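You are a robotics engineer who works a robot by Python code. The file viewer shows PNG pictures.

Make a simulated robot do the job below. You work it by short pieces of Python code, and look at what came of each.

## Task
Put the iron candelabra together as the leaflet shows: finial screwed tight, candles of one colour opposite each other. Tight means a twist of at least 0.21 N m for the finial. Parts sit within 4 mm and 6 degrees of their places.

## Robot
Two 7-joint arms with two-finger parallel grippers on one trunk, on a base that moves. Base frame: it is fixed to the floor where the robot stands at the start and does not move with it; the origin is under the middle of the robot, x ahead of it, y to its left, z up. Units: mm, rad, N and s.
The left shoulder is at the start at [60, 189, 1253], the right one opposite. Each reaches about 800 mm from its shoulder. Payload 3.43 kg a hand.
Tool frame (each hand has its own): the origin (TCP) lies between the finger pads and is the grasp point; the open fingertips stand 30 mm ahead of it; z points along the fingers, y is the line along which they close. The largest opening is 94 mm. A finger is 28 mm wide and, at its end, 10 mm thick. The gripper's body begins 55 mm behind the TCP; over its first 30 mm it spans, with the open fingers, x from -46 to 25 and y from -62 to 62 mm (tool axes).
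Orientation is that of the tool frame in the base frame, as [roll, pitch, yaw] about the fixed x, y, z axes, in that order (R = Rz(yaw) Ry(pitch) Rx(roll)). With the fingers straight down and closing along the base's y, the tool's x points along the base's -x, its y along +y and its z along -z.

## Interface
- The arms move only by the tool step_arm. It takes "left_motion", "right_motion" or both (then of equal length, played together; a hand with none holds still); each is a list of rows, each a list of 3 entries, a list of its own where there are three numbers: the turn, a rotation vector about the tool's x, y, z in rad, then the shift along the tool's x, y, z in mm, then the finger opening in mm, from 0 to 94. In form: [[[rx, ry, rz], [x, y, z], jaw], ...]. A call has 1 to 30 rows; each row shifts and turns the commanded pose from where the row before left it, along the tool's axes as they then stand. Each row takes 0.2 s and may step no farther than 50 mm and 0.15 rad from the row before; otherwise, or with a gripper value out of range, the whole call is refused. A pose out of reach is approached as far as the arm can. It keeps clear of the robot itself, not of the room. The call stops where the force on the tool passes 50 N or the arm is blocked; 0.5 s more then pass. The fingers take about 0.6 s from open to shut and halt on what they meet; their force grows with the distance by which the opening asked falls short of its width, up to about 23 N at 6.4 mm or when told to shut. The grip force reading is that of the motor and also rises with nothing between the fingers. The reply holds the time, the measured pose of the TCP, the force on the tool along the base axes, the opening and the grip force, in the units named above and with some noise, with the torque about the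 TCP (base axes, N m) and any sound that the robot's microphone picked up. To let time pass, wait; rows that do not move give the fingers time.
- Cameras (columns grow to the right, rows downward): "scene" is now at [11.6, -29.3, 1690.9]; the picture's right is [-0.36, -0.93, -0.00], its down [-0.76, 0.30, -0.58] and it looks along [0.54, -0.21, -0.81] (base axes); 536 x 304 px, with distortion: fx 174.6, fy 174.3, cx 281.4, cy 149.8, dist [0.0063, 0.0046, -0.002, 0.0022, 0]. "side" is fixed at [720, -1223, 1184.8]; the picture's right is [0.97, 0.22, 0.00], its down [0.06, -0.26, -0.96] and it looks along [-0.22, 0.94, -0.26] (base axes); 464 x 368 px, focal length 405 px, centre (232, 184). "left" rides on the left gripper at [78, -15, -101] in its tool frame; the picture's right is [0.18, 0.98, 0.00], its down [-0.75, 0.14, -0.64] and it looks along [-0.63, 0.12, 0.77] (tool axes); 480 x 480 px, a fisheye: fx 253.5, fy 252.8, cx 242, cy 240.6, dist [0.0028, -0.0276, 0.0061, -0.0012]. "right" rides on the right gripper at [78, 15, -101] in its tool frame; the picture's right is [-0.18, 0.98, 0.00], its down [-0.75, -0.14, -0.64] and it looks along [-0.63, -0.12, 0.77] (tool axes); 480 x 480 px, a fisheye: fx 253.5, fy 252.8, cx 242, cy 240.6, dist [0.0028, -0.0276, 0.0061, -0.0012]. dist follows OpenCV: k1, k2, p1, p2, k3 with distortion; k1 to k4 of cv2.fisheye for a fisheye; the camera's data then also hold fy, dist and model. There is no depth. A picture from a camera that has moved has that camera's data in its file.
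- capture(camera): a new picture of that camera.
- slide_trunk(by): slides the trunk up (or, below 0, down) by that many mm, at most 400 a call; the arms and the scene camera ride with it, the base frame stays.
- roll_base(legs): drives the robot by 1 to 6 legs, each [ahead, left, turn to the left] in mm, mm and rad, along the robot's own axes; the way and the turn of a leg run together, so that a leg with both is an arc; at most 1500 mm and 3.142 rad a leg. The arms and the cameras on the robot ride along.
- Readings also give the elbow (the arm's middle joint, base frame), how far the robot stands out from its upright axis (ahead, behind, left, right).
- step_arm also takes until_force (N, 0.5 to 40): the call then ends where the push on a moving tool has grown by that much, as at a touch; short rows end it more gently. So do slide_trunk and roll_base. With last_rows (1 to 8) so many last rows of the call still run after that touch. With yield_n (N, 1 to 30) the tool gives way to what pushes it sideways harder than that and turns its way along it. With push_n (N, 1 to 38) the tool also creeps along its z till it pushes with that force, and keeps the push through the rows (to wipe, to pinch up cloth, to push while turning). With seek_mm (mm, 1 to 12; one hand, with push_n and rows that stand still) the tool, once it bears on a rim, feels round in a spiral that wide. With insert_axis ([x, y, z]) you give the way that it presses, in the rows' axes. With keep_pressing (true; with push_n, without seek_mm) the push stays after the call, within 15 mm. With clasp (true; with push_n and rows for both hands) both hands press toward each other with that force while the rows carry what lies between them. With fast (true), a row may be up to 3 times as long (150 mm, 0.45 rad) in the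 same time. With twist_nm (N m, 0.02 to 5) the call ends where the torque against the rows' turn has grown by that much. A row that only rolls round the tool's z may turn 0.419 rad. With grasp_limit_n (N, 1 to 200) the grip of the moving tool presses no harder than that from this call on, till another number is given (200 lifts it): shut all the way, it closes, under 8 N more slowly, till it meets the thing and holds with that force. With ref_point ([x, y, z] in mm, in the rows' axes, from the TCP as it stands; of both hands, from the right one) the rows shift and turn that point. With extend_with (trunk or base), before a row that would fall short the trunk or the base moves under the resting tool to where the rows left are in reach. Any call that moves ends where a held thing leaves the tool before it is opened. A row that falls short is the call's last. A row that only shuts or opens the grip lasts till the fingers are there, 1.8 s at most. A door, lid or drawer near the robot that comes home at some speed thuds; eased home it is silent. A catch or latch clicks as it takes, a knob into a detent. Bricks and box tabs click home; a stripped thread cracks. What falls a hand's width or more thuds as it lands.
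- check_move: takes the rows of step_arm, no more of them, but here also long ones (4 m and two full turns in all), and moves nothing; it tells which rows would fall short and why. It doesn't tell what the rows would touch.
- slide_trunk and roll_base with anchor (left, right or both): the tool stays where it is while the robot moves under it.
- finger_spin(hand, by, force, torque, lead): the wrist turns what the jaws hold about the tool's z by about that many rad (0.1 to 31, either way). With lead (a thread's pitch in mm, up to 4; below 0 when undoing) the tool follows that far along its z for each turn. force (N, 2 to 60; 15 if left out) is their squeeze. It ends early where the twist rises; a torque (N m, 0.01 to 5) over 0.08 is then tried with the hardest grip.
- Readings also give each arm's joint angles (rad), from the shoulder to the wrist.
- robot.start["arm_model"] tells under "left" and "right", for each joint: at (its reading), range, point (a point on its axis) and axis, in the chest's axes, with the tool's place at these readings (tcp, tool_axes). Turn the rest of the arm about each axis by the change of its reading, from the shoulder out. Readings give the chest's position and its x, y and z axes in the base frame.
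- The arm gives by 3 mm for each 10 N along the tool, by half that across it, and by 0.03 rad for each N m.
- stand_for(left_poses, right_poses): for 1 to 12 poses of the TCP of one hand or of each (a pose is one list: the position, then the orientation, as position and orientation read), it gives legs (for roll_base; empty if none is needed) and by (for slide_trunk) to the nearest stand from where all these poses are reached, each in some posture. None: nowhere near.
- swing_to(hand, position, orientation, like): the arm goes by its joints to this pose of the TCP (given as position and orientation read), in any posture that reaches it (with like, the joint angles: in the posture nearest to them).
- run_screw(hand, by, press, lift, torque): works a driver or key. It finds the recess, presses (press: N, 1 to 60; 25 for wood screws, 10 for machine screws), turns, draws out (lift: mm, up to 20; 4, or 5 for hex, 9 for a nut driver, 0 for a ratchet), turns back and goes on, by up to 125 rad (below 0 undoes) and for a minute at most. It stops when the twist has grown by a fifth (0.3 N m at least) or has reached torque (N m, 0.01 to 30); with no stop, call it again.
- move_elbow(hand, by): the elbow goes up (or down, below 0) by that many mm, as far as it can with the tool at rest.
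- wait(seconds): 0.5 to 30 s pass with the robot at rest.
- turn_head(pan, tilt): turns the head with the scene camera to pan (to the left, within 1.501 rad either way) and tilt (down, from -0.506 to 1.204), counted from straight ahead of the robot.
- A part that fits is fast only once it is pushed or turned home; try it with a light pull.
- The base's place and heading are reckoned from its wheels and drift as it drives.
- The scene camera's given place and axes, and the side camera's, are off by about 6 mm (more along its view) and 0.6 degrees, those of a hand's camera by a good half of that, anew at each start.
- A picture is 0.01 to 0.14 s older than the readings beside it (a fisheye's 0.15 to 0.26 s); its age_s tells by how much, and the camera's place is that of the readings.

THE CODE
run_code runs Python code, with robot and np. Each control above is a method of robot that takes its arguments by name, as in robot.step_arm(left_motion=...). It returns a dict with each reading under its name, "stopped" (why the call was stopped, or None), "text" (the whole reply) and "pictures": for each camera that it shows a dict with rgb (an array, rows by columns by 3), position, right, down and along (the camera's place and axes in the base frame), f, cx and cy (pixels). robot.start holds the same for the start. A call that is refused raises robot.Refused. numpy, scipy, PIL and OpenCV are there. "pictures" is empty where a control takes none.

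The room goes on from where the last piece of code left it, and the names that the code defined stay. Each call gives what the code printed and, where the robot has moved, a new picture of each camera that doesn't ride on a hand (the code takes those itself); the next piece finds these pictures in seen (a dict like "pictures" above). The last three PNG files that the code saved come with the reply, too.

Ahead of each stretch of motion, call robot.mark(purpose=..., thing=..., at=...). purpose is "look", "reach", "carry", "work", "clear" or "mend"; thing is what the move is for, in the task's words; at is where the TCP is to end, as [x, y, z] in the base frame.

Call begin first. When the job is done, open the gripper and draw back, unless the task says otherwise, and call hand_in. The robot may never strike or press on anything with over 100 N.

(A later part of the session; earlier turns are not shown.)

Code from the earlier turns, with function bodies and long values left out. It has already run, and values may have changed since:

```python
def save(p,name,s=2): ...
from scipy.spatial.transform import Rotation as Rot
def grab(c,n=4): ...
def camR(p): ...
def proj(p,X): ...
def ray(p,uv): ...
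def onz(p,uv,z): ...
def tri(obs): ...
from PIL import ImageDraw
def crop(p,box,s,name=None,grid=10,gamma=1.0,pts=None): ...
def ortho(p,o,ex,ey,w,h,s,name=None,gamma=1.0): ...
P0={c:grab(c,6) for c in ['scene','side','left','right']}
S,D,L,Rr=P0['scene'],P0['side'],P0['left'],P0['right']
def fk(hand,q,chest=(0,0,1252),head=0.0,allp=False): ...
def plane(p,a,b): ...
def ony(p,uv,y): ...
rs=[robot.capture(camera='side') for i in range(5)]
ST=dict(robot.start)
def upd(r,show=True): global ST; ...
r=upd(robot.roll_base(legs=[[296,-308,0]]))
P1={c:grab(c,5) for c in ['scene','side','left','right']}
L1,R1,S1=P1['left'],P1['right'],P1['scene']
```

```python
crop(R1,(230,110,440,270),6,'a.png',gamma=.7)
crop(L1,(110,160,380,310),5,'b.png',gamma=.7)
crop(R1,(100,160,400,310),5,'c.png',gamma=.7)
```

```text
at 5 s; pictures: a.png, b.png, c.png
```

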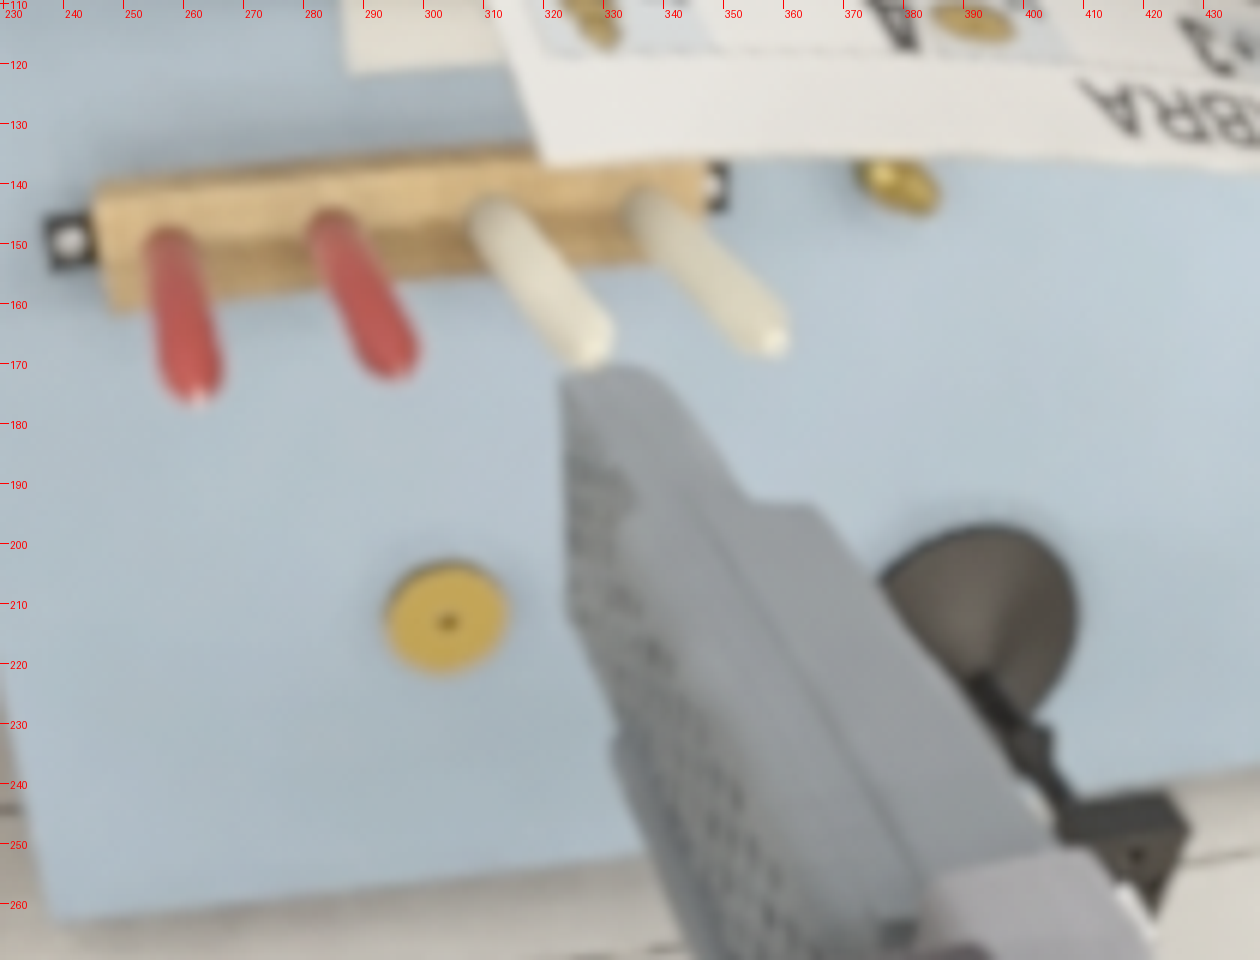

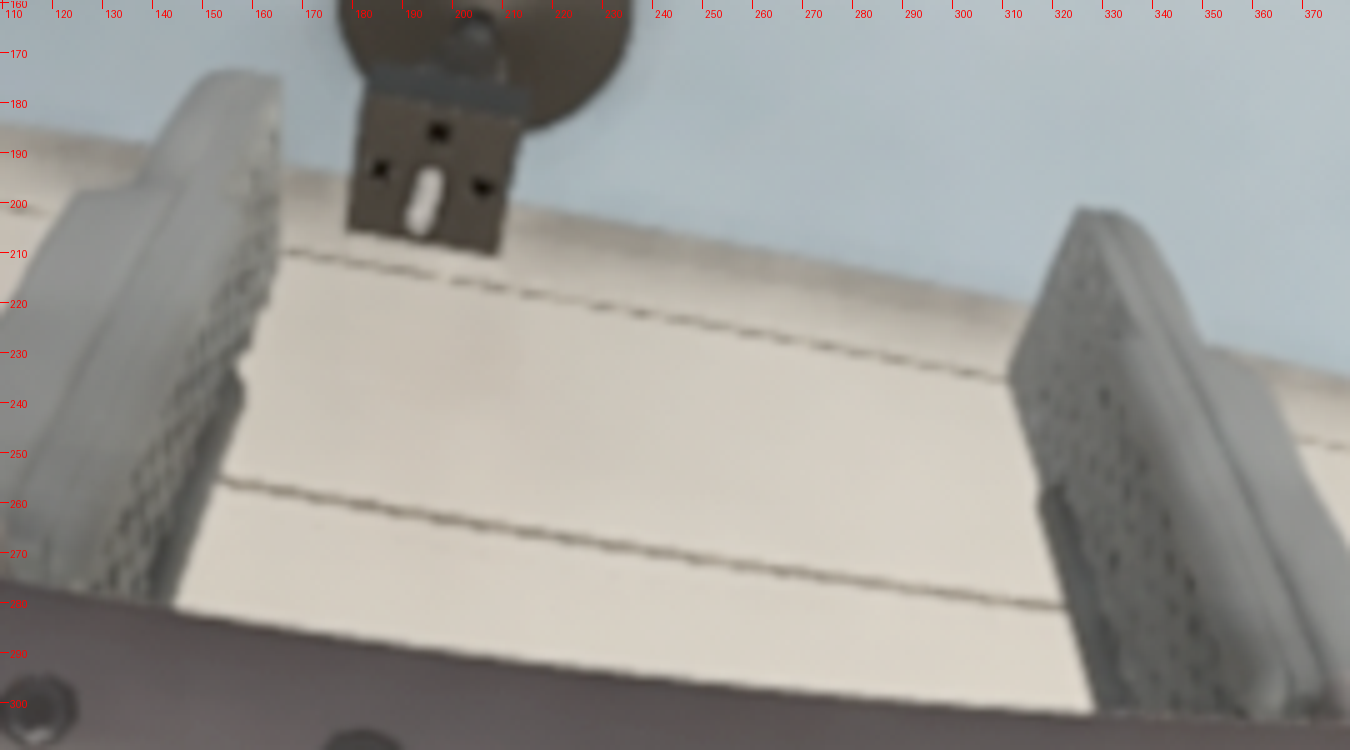

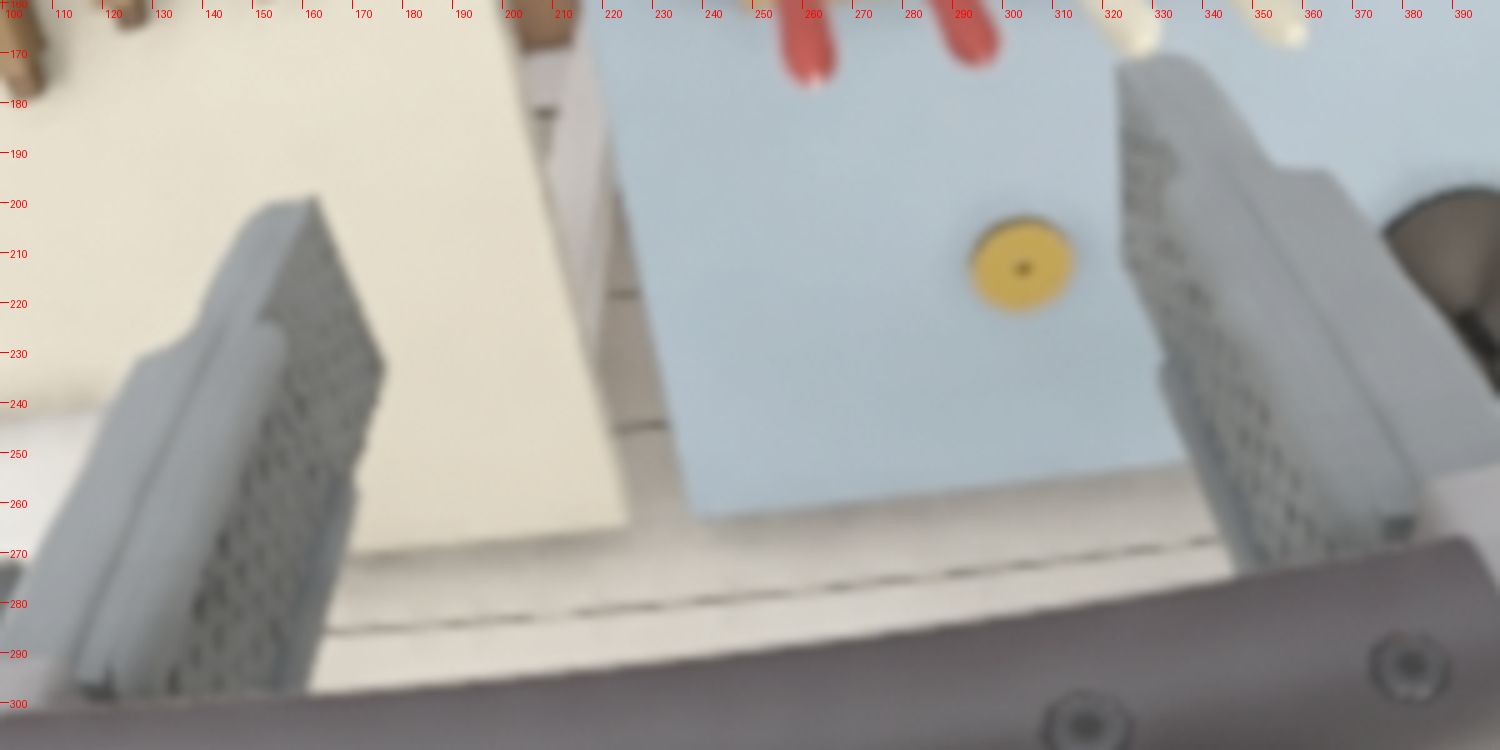

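```python
from scipy.optimize import least_squares
def RT(e): return Rot.from_euler('xyz',e).as_matrix()
MN={}
for h,PP in(('left',(P0,P1)),('right',(P0,P1))):
    ts=[];Rs=[]
    for p,st in zip(PP,(robot.start,ST)):
        Rt=RT(st[h+'_orientation']);ts.append(Rt.T@(p[h]['position']-np.array(st[h+'_position'])));Rs.append(camR(p[h])@Rt)
    print(h,np.round(ts,2),np.round(np.mean(Rs,0),4))
ps=[robot.capture(camera='left')['pictures']['left'] for i in range(6)]
print(np.array([np.r_[p['position'],p['along']] for p in ps]))
```

```text
left [[  78.21  -15.59 -100.64]
 [  79.18  -14.    -99.81]] [[ 0.183   0.9831  0.0016]
 [-0.7532  0.1412 -0.6425]
 [-0.6318  0.1163  0.7663]]
right [[  77.88   15.39 -100.72]
 [  76.92   14.8  -102.39]] [[-0.1853  0.9827  0.001 ]
 [-0.7553 -0.1418 -0.6398]
 [-0.6286 -0.1194  0.7686]]
[[ 5.6380e+02 -3.2070e+02  1.3895e+03  6.2930e-01  1.2340e-01 -7.6740e-01]
 [ 5.6380e+02 -3.2070e+02  1.3895e+03  6.2930e-01  1.2340e-01 -7.6740e-01]
 [ 5.6380e+02 -3.2070e+02  1.3895e+03  6.2930e-01  1.2340e-01 -7.6740e-01]
 [ 5.6380e+02 -3.2070e+02  1.3895e+03  6.2930e-01  1.2340e-01 -7.6740e-01]
 [ 5.6380e+02 -3.2070e+02  1.3895e+03  6.2930e-01  1.2340e-01 -7.6740e-01]
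 [ 5.6380e+02 -3.2070e+02  1.3895e+03  6.2930e-01  1.2340e-01 -7.6740e-01]]
at 5 s; pictures: none, as the robot has not moved
```

```python
def mkmount(s):
    al=np.array([-0.630,0.118*s,0.7675]);al/=np.linalg.norm(al)
    rt=np.array([0.184*s,0.983,0]);rt-=al*(al@rt);rt/=np.linalg.norm(rt)
    return np.array([78,-15.2*s,-100.8]),np.array([rt,np.cross(al,rt),al])
MN={'left':mkmount(1),'right':mkmount(-1)}
def toolpose(p,h):
    t,Rc=MN[h];Rt=camR(p).T@Rc
    U,_,V=np.linalg.svd(Rt);Rt=U@V
    return p['position']-Rt@t,Rt
CORR={c:np.zeros(6) for c in('left','right','scene','side')}
def setcam(p,pos,R):
    q=dict(p);q['position']=pos;q['right'],q['down'],q['along']=R;return q
def intool(p,h,c=None):
    c=CORR[h] if c is None else c
    t,Rc=MN[h];return setcam(p,t+c[:3],Rc@Rot.from_rotvec(c[3:]).as_matrix().T)
def fixcam(p,cam,c=None,dp=None):
    c=CORR[cam] if c is None else c
    if cam in MN:
        P,Rt=toolpose(p,cam)
        if dp is not None: P=P+dp[:3];Rt=Rot.from_rotvec(dp[3:]).as_matrix()@Rt
        q=intool(p,cam,c);q=setcam(q,P+Rt@q['position'],camR(q)@Rt.T);q['tool']=(P,Rt);return q
    return setcam(p,p['position']+c[:3],camR(p)@Rot.from_rotvec(c[3:]).as_matrix().T)
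PICS={'S0':('scene',P0['scene'],0),'D0':('side',P0['side'],1),'L0':('left',P0['left'],0),'R0':('right',P0['right'],0),'L1':('left',L1,1),'R1':('right',R1,1)}
OBS={
'disc':{'S0':(325,116.7),'D0':(328.3,317),'L0':(28.3,228.7),'L1':(105.4,129.4),'R1':(304.1,213.1)},
'screwA':{'S0':(252.2,166.0),'D0':(261.2,202),'L0':(206.8,190),'R0':(404.3,245),'L1':(359.6,90.4)},
'screwC1':{'L1':(156.4,55.0),'R1':(348,140.5)},
'screwC2':{'D0':(183.8,354.3),'R1':(241.3,149.5)},
'cup1':{'D0':(227.9,167.8),'L0':(236,160.8),'R0':(444.2,230.8),'L1':(408.2,59.5)},
'cup2':{'D0':(233.6,163.5),'L0':(275.5,169.5),'R0':(461.6,228),'L1':(430,75)},
'cup3':{'D0':(238.7,159.3),'L0':(312.3,178.7),'R0':(477,226),'L1':(448.3,89.8)},
'cup4':{'D0':(243.4,155.3),'L0':(345,187.8),'L1':(463.6,103.3)},
'tab1':{'D0':(265,175),'L0':(223.3,213.8),'R0':(427,262.5),'L1':(389.7,104.8)},
'tab2':{'D0':(269,170),'L0':(257.5,220),'R0':(444.2,258.6),'S0':(229.5,164.3),'L1':(412,117)},
'tab3':{'D0':(272.3,165.6),'L0':(290,226.3),'R0':(459.4,255.3),'S0':(216.2,168.2),'L1':(430.8,128.7)},
'tab4':{'D0':(275.5,161.6),'R0':(472.5,252),'S0':(202.5,172),'L1':(446.8,139.6)},
'stud':{'S0':(286.9,97.7),'D0':(365,162.3),'L1':(193,204.3)},
'slotN':{'D0':(353.8,176),'L1':(197.2,185.9),'R1':(418.6,251.8)},
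'slotR':{'D0':(364.2,178.8),'L1':(185.5,193.2)},
'hubFR':{'D0':(380.3,182),'L1':(178.7,205.7)},
'hubFL':{'D0':(378.6,174.7),'L1':(209.2,210.8)},
'hubNL':{'D0':(349,172.7),'L1':(214,184),'R1':(427.8,247.6)},
'hubNR':{'D0':(348.6,179.6),'L1':(182.6,178.3)},
'leafTL':{'S0':(287.8,137.8),'L0':(62,221.7),'D0':(223,123.5),'L1':(331,20)},
'leafTR':{'S0':(367,117),'D0':(148,154.5),'R1':(320.2,137)},
'leafbase':{'D0':(178.8,307.7),'L1':(105.7,35.3),'R1':(287.5,121.7)},
'c1':{'S0':(333.3,123.5),'D0':(226,205.5),'L1':(111.5,55.5),'R1':(358,166)},
'c2':{'S0':(342.5,120.8),'D0':(216,216),'L1':(83.5,58),'R1':(327.8,168)},
'c3':{'D0':(204.7,229.3),'L1':(60.5,61),'R1':(295.5,170.3)},
'c4':{'D0':(191,245),'L1':(40,65),'R1':(262.2,174.3)},
'finial':{'D0':(237.9,236),'L1':(187,55),'R1':(385,143)},
}
# tool-fixed symmetric features: name:(init xyz, {(hand,sign):uv})
TF={'fa':([14,47.1,30],{('left',-1):(165.5,174.6),('left',1):(325.2,200.8),('right',-1):(162.8,198.4),('right',1):(322.6,172.3)}),
    'fb':([-14,47.1,30],{('left',1):(311.3,234),('right',-1):(176.7,232.7),('right',1):(323.8,211.3),('left',-1):(165,213)}),
    's1':([20,25,-55],{('left',-1):(182.5,313),('left',1):(337.3,325),('right',-1):(156,321),('right',1):(316.8,304.5)}),
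    's2':([20,42,-55],{('left',-1):(117,301.5),('left',1):(383,324.5),('right',-1):(107.3,321.5),('right',1):(381.6,292.3)})}
def bundle(verbose=True):
    cams=['left','right','scene','side'];names=list(OBS);hp=[k for k,v in PICS.items() if v[0] in MN];tf=list(TF)
    X0=[tri([(fixcam(PICS[k][1],PICS[k][0]),uv) for k,uv in OBS[n].items()])[0] for n in names]
    x0=np.r_[np.concatenate([CORR[c] for c in cams]),np.zeros(3),np.zeros(6*len(hp)),np.ravel([TF[k][0] for k in tf]),np.ravel(X0)]
    def unpack(x):
        C={c:x[6*i:6*i+6] for i,c in enumerate(cams)};b=x[24:27];i=27
        dp={k:x[i+6*j:i+6*j+6] for j,k in enumerate(hp)};i+=6*len(hp)
        T=x[i:i+3*len(tf)].reshape(-1,3);i+=3*len(tf)
        Q={}
        for k,(c,p,ep) in PICS.items():
            q=fixcam(p,c,C[c],dp.get(k))
            if ep==0:
                Rz=Rot.from_euler('z',b[2]).as_matrix();q=setcam(q,Rz@q['position']+[b[0],b[1],0],camR(q)@Rz.T)
            Q[k]=q
        return C,b,dp,T,Q,x[i:].reshape(-1,3)
    def res(x,det=False):
        C,b,dp,T,Q,X=unpack(x);r=[];dd=[]
        for k,q in Q.items():
            idx=[i for i,n in enumerate(names) if k in OBS[n]]
            if not idx: continue
            e=proj(q,X[idx])-np.array([OBS[names[i]][k] for i in idx]);r.append(e.ravel()/0.45)
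            dd+=[(names[i],k,ee.round(1)) for i,ee in zip(idx,e) if np.abs(ee).max()>0.8]
        for k,t in zip(tf,T):
            for (h,s),uv in TF[k][1].items():
                e=proj(intool(P1[h],h,C[h]),t*[1,s,1])[0]-uv;r.append(e/0.6)
                if np.abs(e).max()>0.8: dd.append((k,h,s,e.round(1)))
        r.append((T[0]-[14,47.1,30])/[1,.3,.7]);r.append((T[1]-[-14,47.1,30])/[1,.3,.7]);r.append([(T[0,0]+T[1,0])/.5,(T[0,2]-T[1,2])/.3])
        for c in cams: r.append(C[c]/np.repeat([2.2,.004] if c in MN else [5,.008],3))
        r.append(b/[5,5,.008])
        for k in hp: r.append(dp[k]/np.repeat([.6,.0015],3))
        return dd if det else np.concatenate(r)
    s=least_squares(res,x0,loss='soft_l1',f_scale=2,x_scale='jac',max_nfev=30)
    C,b,dp,T,Q,X=unpack(s.x)
    for c in cams: CORR[c]=C[c].copy()
    global PT,QP
    PT=dict(zip(names,X));QP=Q
    if verbose:
        for c in cams: print(c,C[c][:3].round(1),np.degrees(C[c][3:]).round(2))
        print('drift',b.round(4),'T',T.round(1));print(res(s.x,True))
        for n in names: print(n,PT[n].round(1))
np.set_printoptions(suppress=True,linewidth=150)
bundle()
```

```text
left [ 0.2 -1.1  2.9] [-0.18  0.02  0.14]
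right [-1.7 -2.9  2.2] [-0.19  0.31  0.04]
scene [ 1.4  2.2 -4.6] [0.33 0.16 0.24]
side [ 3.3 -0.7 -4. ] [ 0.31 -0.06  0.05]
drift [-5.9098  1.4611  0.0036] T [[ 13.3  47.3  29.7]
 [-13.3  47.4  29.7]
 [ 24.   21.2 -63.2]
 [ 23.7  38.9 -63. ]]
[('fb', 'right', 1, array([-0., -1.]))]
disc [ 746.1 -630.   805.8]
screwA [543.2 -42.5 802.6]
screwC1 [ 556.4 -509.   804.4]
screwC2 [ 548.  -762.5  800.8]
cup1 [426.7   4.3 894.1]
cup2 [429.5  74.2 893.7]
cup3 [432.2 144.1 894.4]
cup4 [434.7 213.4 894.5]
tab1 [548.1   0.  879.6]
tab2 [550.3  70.1 879.7]
tab3 [552.6 140.1 880. ]
tab4 [554.7 210.5 879.4]
stud [ 807.5 -361.5 1007.1]
slotN [ 787.  -360.2  976.8]
slotR [ 806.1 -381.   976.3]
hubFR [ 836.6 -393.   974.8]
hubFL [ 839.3 -332.3  975.1]
hubNL [ 778.7 -330.4  976.3]
hubNR [ 775.7 -388.8  975.1]
leafTL [ 470.5 -228.7 1062.7]
leafTR [ 457.8 -648.7 1061.6]
leafbase [ 498.3 -649.2  798.7]
c1 [ 556.2 -546.5  952.6]
c2 [ 554.1 -607.   953.3]
c3 [ 551.8 -666.   951.8]
c4 [ 550.  -725.8  951.3]
finial [ 553.6 -430.5  847.1]
at 5 s; pictures: none, as the robot has not moved
```

```python
Dq=QP['D0'];Lq=QP['L1'];Rq=QP['R1']
for q,suv,(a,b) in [(Lq,(240,222.3),((386,158),(463,318))),(Lq,(240,269.5),((368,95.5),(463,186))),(Rq,(260,277.5),((386,158),(463,318)))]:
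    n=plane(Dq,a,b);d=ray(q,suv);t=n@(Dq['position']-q['position'])/(n@d);print((q['position']+t*d).round())
for uv in [(222.5,218.3),(224,244.3)]: print(uv,ray(Rq,uv))
print('table edge',onz(Lq,(240,204.5),799).round(),onz(Rq,(238.5,263),799).round())
def sideview(q,y,name): 
    im=ortho(q,(395,y+6,915),(1,-0.04,0),(0,0,-1),175,125,6,gamma=.7);d=ImageDraw.Draw(im)
    for x in range(400,570,10): d.line([(x-395)*6,0,(x-395)*6,8],fill='red');d.text(((x-395)*6,10),str(x),fill='red')
    for z in range(800,915,10): d.line([0,(915-z)*6,8,(915-z)*6],fill='red');d.text((10,(915-z)*6),str(z),fill='red')
    im.save(name)
sideview(Lq,0,'a.png');sideview(QP['R0'],0,'b.png');sideview(Dq,0,'c.png')
```

```text
[ 948. -251.  843.]
[ 942. -252. 1021.]
[ 924. -776.  850.]
(222.5, 218.3) [ 0.53856595 -0.17240797 -0.82475585]
(224, 244.3) [ 0.6202996  -0.18185813 -0.7629915 ]
table edge [ 921. -256.  799.] [ 901. -837.  799.]
at 5 s; pictures: a.png, b.png, c.png
```

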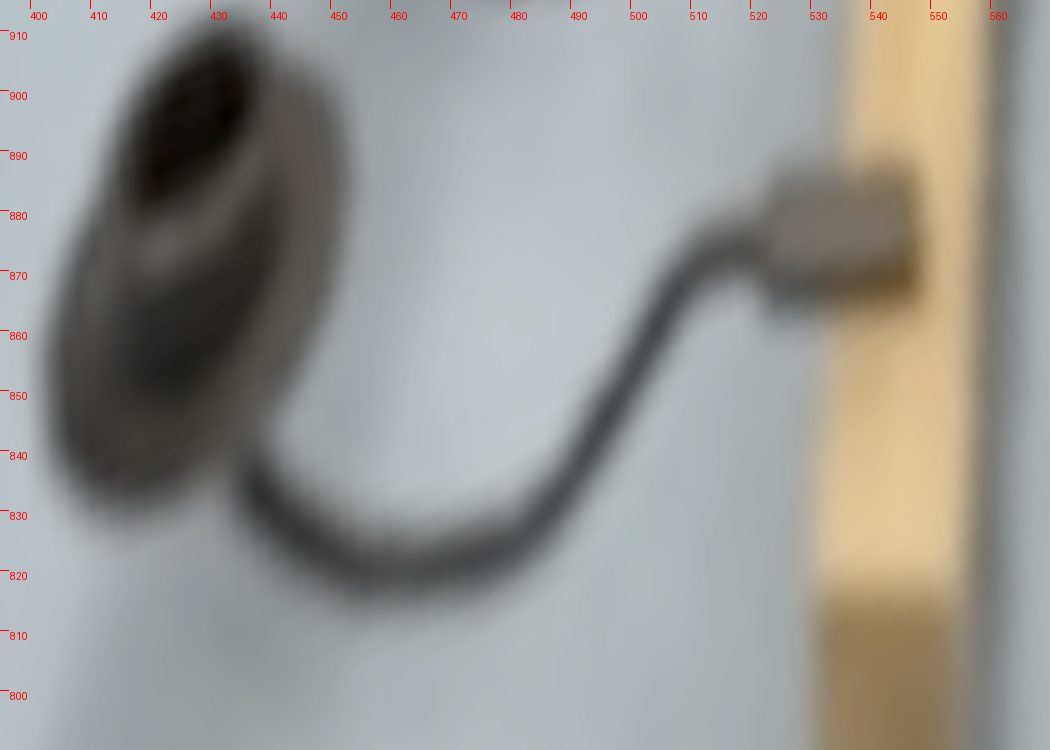

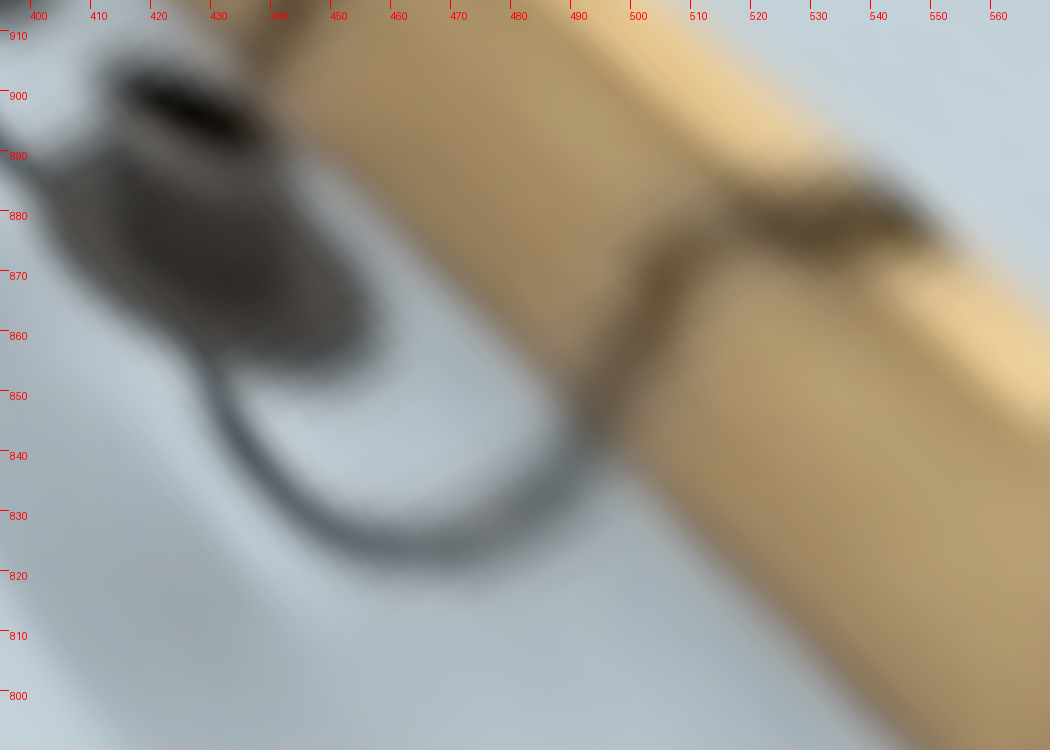

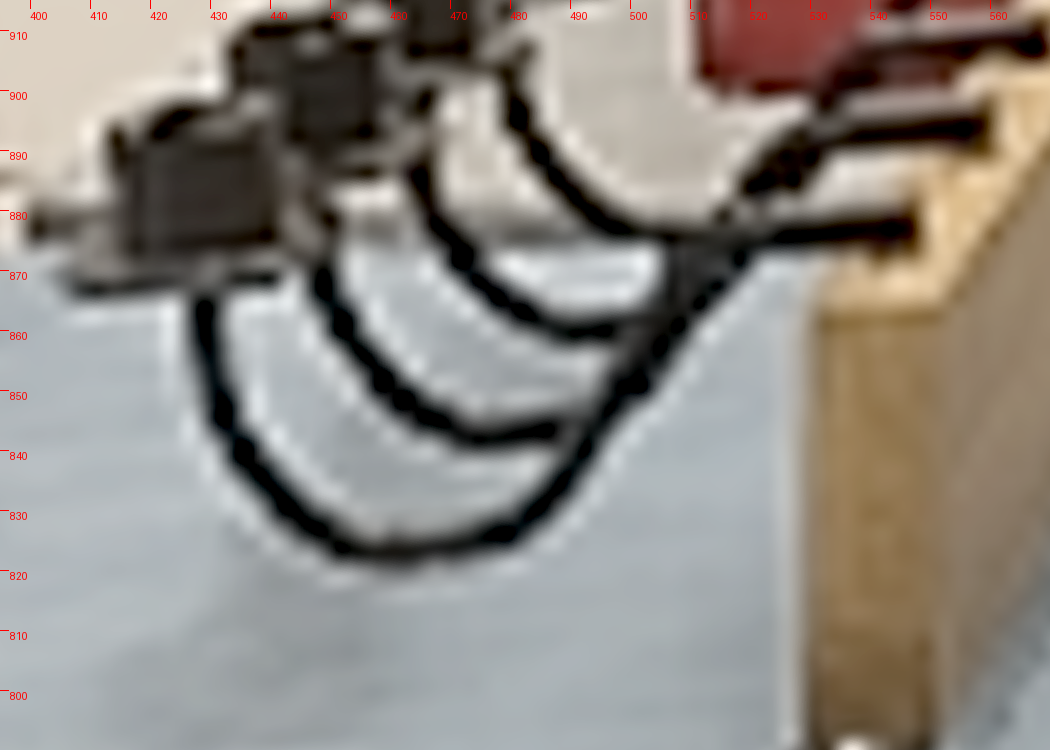

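```python
from scipy.interpolate import PchipInterpolator
def Rdown(psi): return Rot.from_euler('z',psi,degrees=True).as_matrix()@np.diag([1,-1,-1.])
def pose(h): return np.array(ST[h+'_position'],float),RT(ST[h+'_orientation'])
def yawof(R,near):
    a=np.degrees(np.arctan2(R[1,0],R[0,0]));return a+360*np.round((near-a)/360)
def psi_now(h):
    # unwrapped yaw of the tool's x, from the joints
    q=ST[h+'_joint angles'];est=180+np.degrees((q[0] if h=='left' else -q[0])+q[6]*1)
    return yawof(pose(h)[1],est)
def path(h,wps,n=None,vmax=42,wmax=0.14,jaw0=None,tilt=True):
    """wps: list of (pos, psi, jaw); smooth rows through them"""
    p0,R0=pose(h);ps0=psi_now(h)
    j0=min(94,ST[h+'_width']) if jaw0 is None else jaw0
    W=np.array([np.r_[p0,ps0,j0]]+[np.r_[w[0],w[1],w[2]] for w in wps],float)
    seg=np.maximum(np.linalg.norm(np.diff(W[:,:3],axis=0),axis=1)/vmax,np.radians(np.abs(np.diff(W[:,3])))/wmax)+1e-3
    s=np.r_[0,np.cumsum(seg)];f=PchipInterpolator(s,W) if len(W)>2 else (lambda t:W[0]+np.outer(t/s[-1],W[1]-W[0]))
    ss=np.linspace(0,s[-1],600);Y=f(ss)
    c=np.r_[0,np.cumsum(np.maximum(np.linalg.norm(np.diff(Y[:,:3],axis=0),axis=1)/vmax,np.radians(np.abs(np.diff(Y[:,3])))/wmax)+1e-7)]
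    if n is None: n=int(np.ceil(c[-1]))+2
    w=np.ones(n)
    if n>=5: w[0]=w[-1]=.35;w[1]=w[-2]=.75
    elif n>=3: w[0]=w[-1]=.6
    u=np.cumsum(w)/w.sum();Y=f(np.interp(u*c[-1],c,ss))
    E=Rot.from_matrix(R0@Rdown(ps0).T).as_rotvec();rows=[];p,R=p0,R0
    for y,uu in zip(Y,u):
        Rn=Rot.from_rotvec(E*((1-uu) if tilt else 1)).as_matrix()@Rdown(y[3])
        rows.append([Rot.from_matrix(R.T@Rn).as_rotvec().tolist(),(R.T@(y[:3]-p)).tolist(),float(np.clip(y[4],0,94))]);p,R=y[:3],Rn
    return rows
def lim(rows): return len(rows),round(max(np.linalg.norm(r[0]) for r in rows),3),round(max(np.linalg.norm(r[1]) for r in rows),1)
print(psi_now('left'),psi_now('right'),[fk(h,ST[h+'_joint angles'])[1][:,0].round(3) for h in('left','right')])
lw=[((600,-130,1230),260,70),((515,-5,1040),345,45),((503,1.6,950),358,36)]
rw=[((600,-620,1235),180,94),((780,-400,1150),178,94),((807.5,-361.3,1065),177.6,94)]
lr=path('left',lw,n=26);rr=path('right',rw,n=26)
print(lim(lr),lim(rr));print(robot.check_move(left_motion=lr,right_motion=rr)['text'])
```

```text
180.32043544697382 180.32043544697382 [array([-1.   , -0.001, -0.002]), array([-1., -0.,  0.])]
(26, np.float64(0.131), np.float64(39.4)) (26, np.float64(0.003), np.float64(24.9))
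every row is in reach
at 5 s; pictures: scene, side
```

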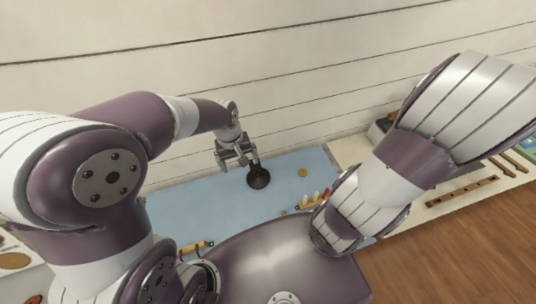

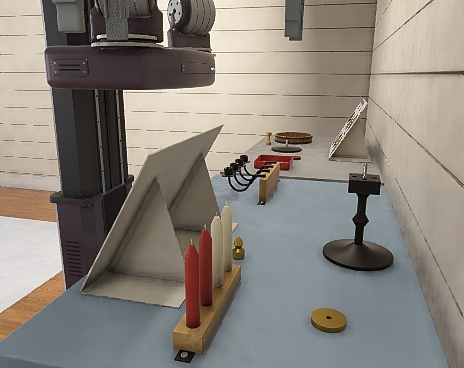

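```python
def psi_now(h):
    q=ST[h+'_joint angles'];est=180+np.degrees(q[0]+q[6])*(1 if h=='left' else -1)
    return yawof(pose(h)[1],est)
robot.mark(purpose='reach',thing='candelabra stand',at=[807.5,-361.3,970])
r=upd(robot.step_arm(left_motion=lr,right_motion=rr))
def snap(h):
    return robot.capture(camera=h)['pictures'][h]
L2=snap('left');R2=snap('right')
save(L2,'a.png');save(R2,'b.png')
print(psi_now('left'),psi_now('right'),toolpose(L2,'left')[0],toolpose(R2,'right')[0])
```

```text
t 12.9 stopped: None
left [502.2, 4.1, 948.9] [3.141, 0.002, -0.037] F [-1.1, -0.3, 0.4] T [-0.01, -0.01, 0.02] w 35.6 0.0 q [0.656, 0.634, 1.011, 1.843, -0.002, -0.346, 2.447] el [545.8, 38.6, 1419.9]
right [805.0, -360.6, 1065.9] [-3.134, -0.003, 3.102] F [0.8, -0.4, 0.1] T [0.01, 0.01, 0.01] w 94.1 0.1 q [-0.276, 0.941, 0.175, 1.407, -0.009, 0.621, 0.33] el [626.8, -413.0, 1473.4]
chest [293.0, -301.3, 1339.9] [289.5, -306.1, 0.008] {"left joints allow a turn about the tool's z of": [5.411, -0.524], "right joints allow a turn about the tool's z of": [2.618, -3.316]}
357.880056158016 177.73150804958135 [500.23440529   0.99991924 948.73216268] [ 806.55478664 -360.35948122 1067.38200699]
at 13 s; pictures: scene, side, a.png, b.png
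```

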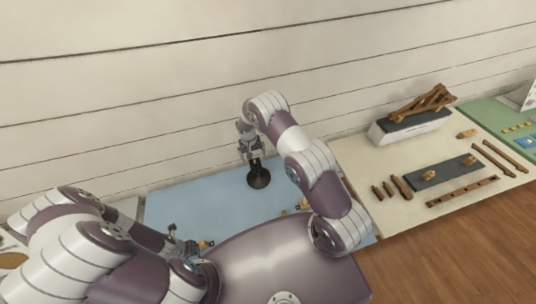

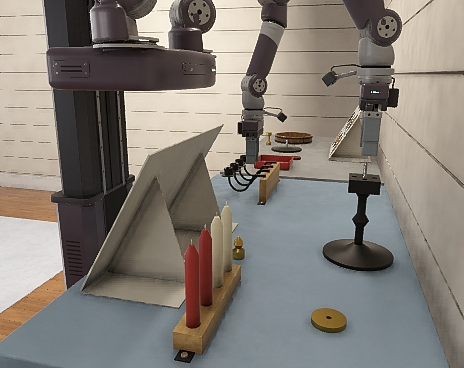

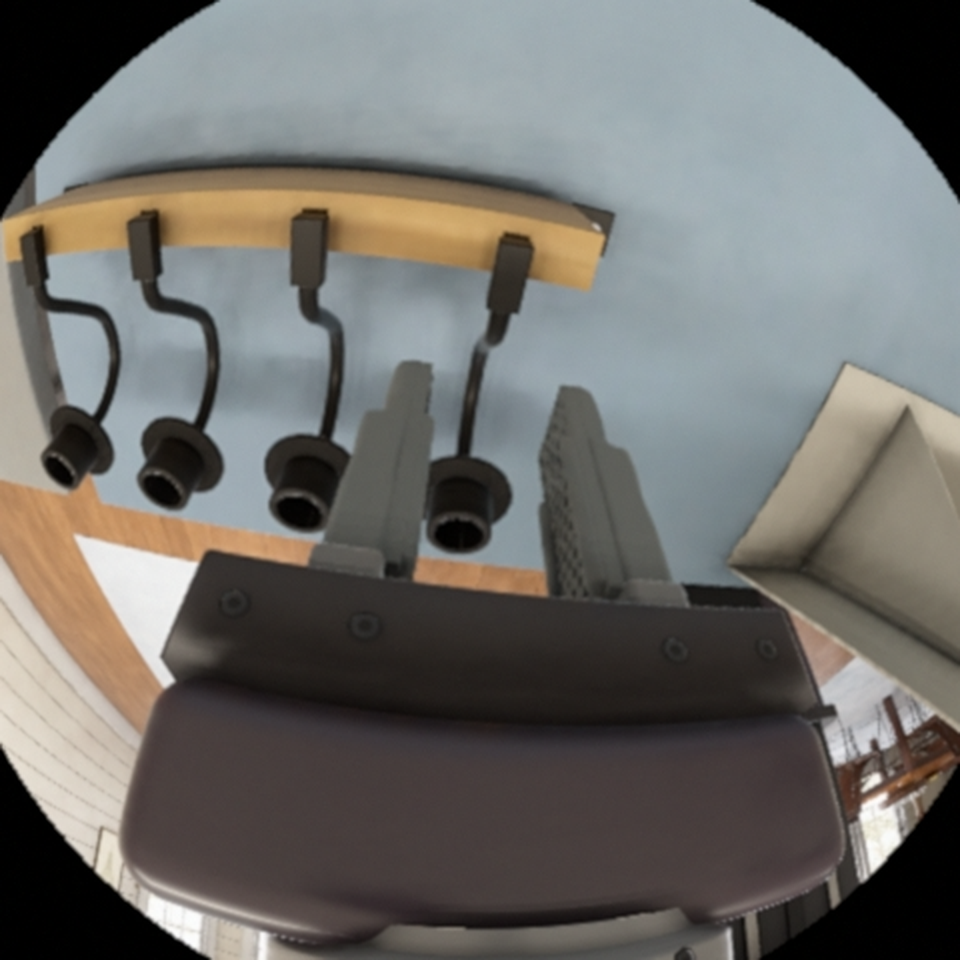

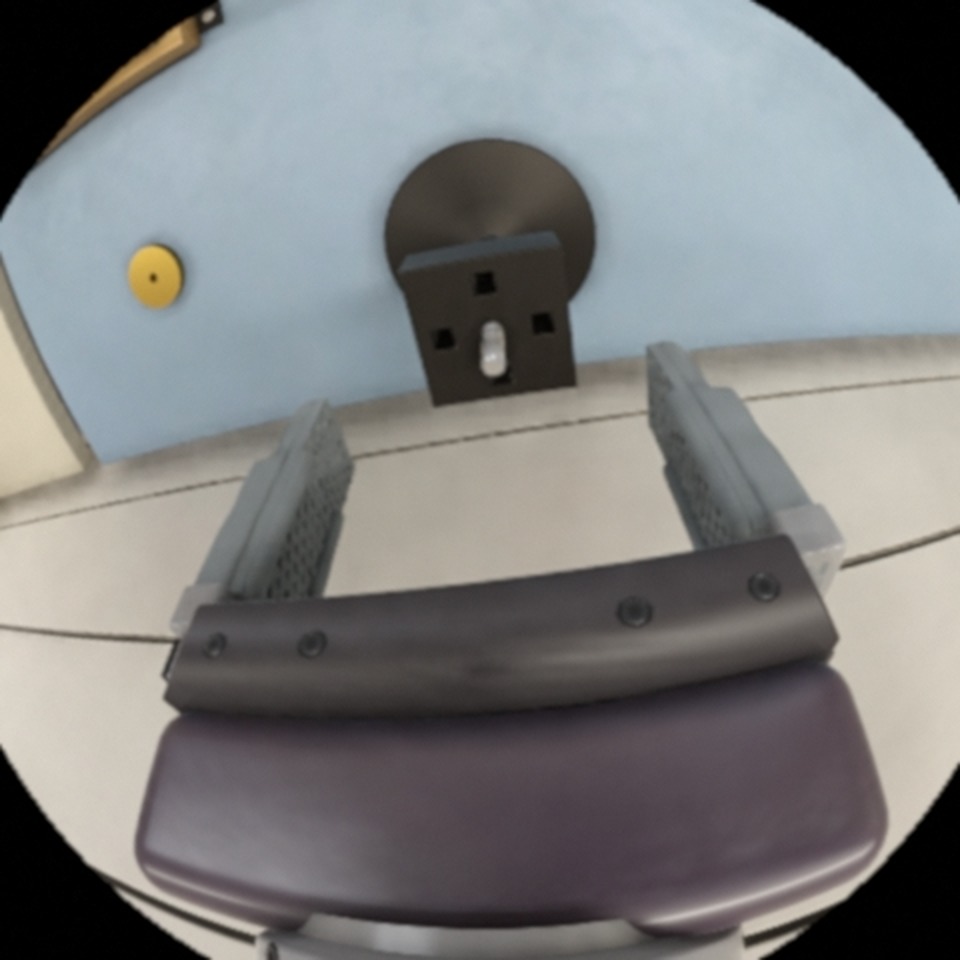

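```python
crop(R2,(190,105,305,215),10,'a.png',gamma=.5)
crop(L2,(195,95,315,290),6,'b.png',gamma=.55)
crop(L2,(0,85,200,275),6,'c.png',gamma=.55)
for h,p in(('left',L2),('right',R2)):
    P,Rt=toolpose(p,h);print(P.round(1),Rot.from_matrix(Rt).as_euler('xyz').round(4))
    p=snap(h);P,Rt=toolpose(p,h);print(P.round(1),Rot.from_matrix(Rt).as_euler('xyz').round(4),np.abs(p['rgb'].astype(int)-(L2 if h=='left' else R2)['rgb']).mean())
    print(fk(h,ST[h+'_joint angles'],chest=(290,-306,1341),head=0.006)[0].round(1))
print(ST['chest axes'])
```

```text
[500.2   1.  948.7] [ 3.1373  0.0047 -0.0347]
[500.2   1.  948.7] [ 3.1373  0.0047 -0.0347] 4.867421875
[498.7   1.1 951.5]
[ 806.6 -360.4 1067.4] [-3.1347 -0.0003  3.1008]
[ 806.6 -360.4 1067.4] [-3.1347 -0.0003  3.1008] 1.9489322916666667
[ 803.2 -363.5 1068.5]
[[1.0, 0.0048, -0.0017], [-0.0048, 1.0, -0.001], [0.0017, 0.001, 1.0]]
at 13 s; pictures: a.png, b.png, c.png
```

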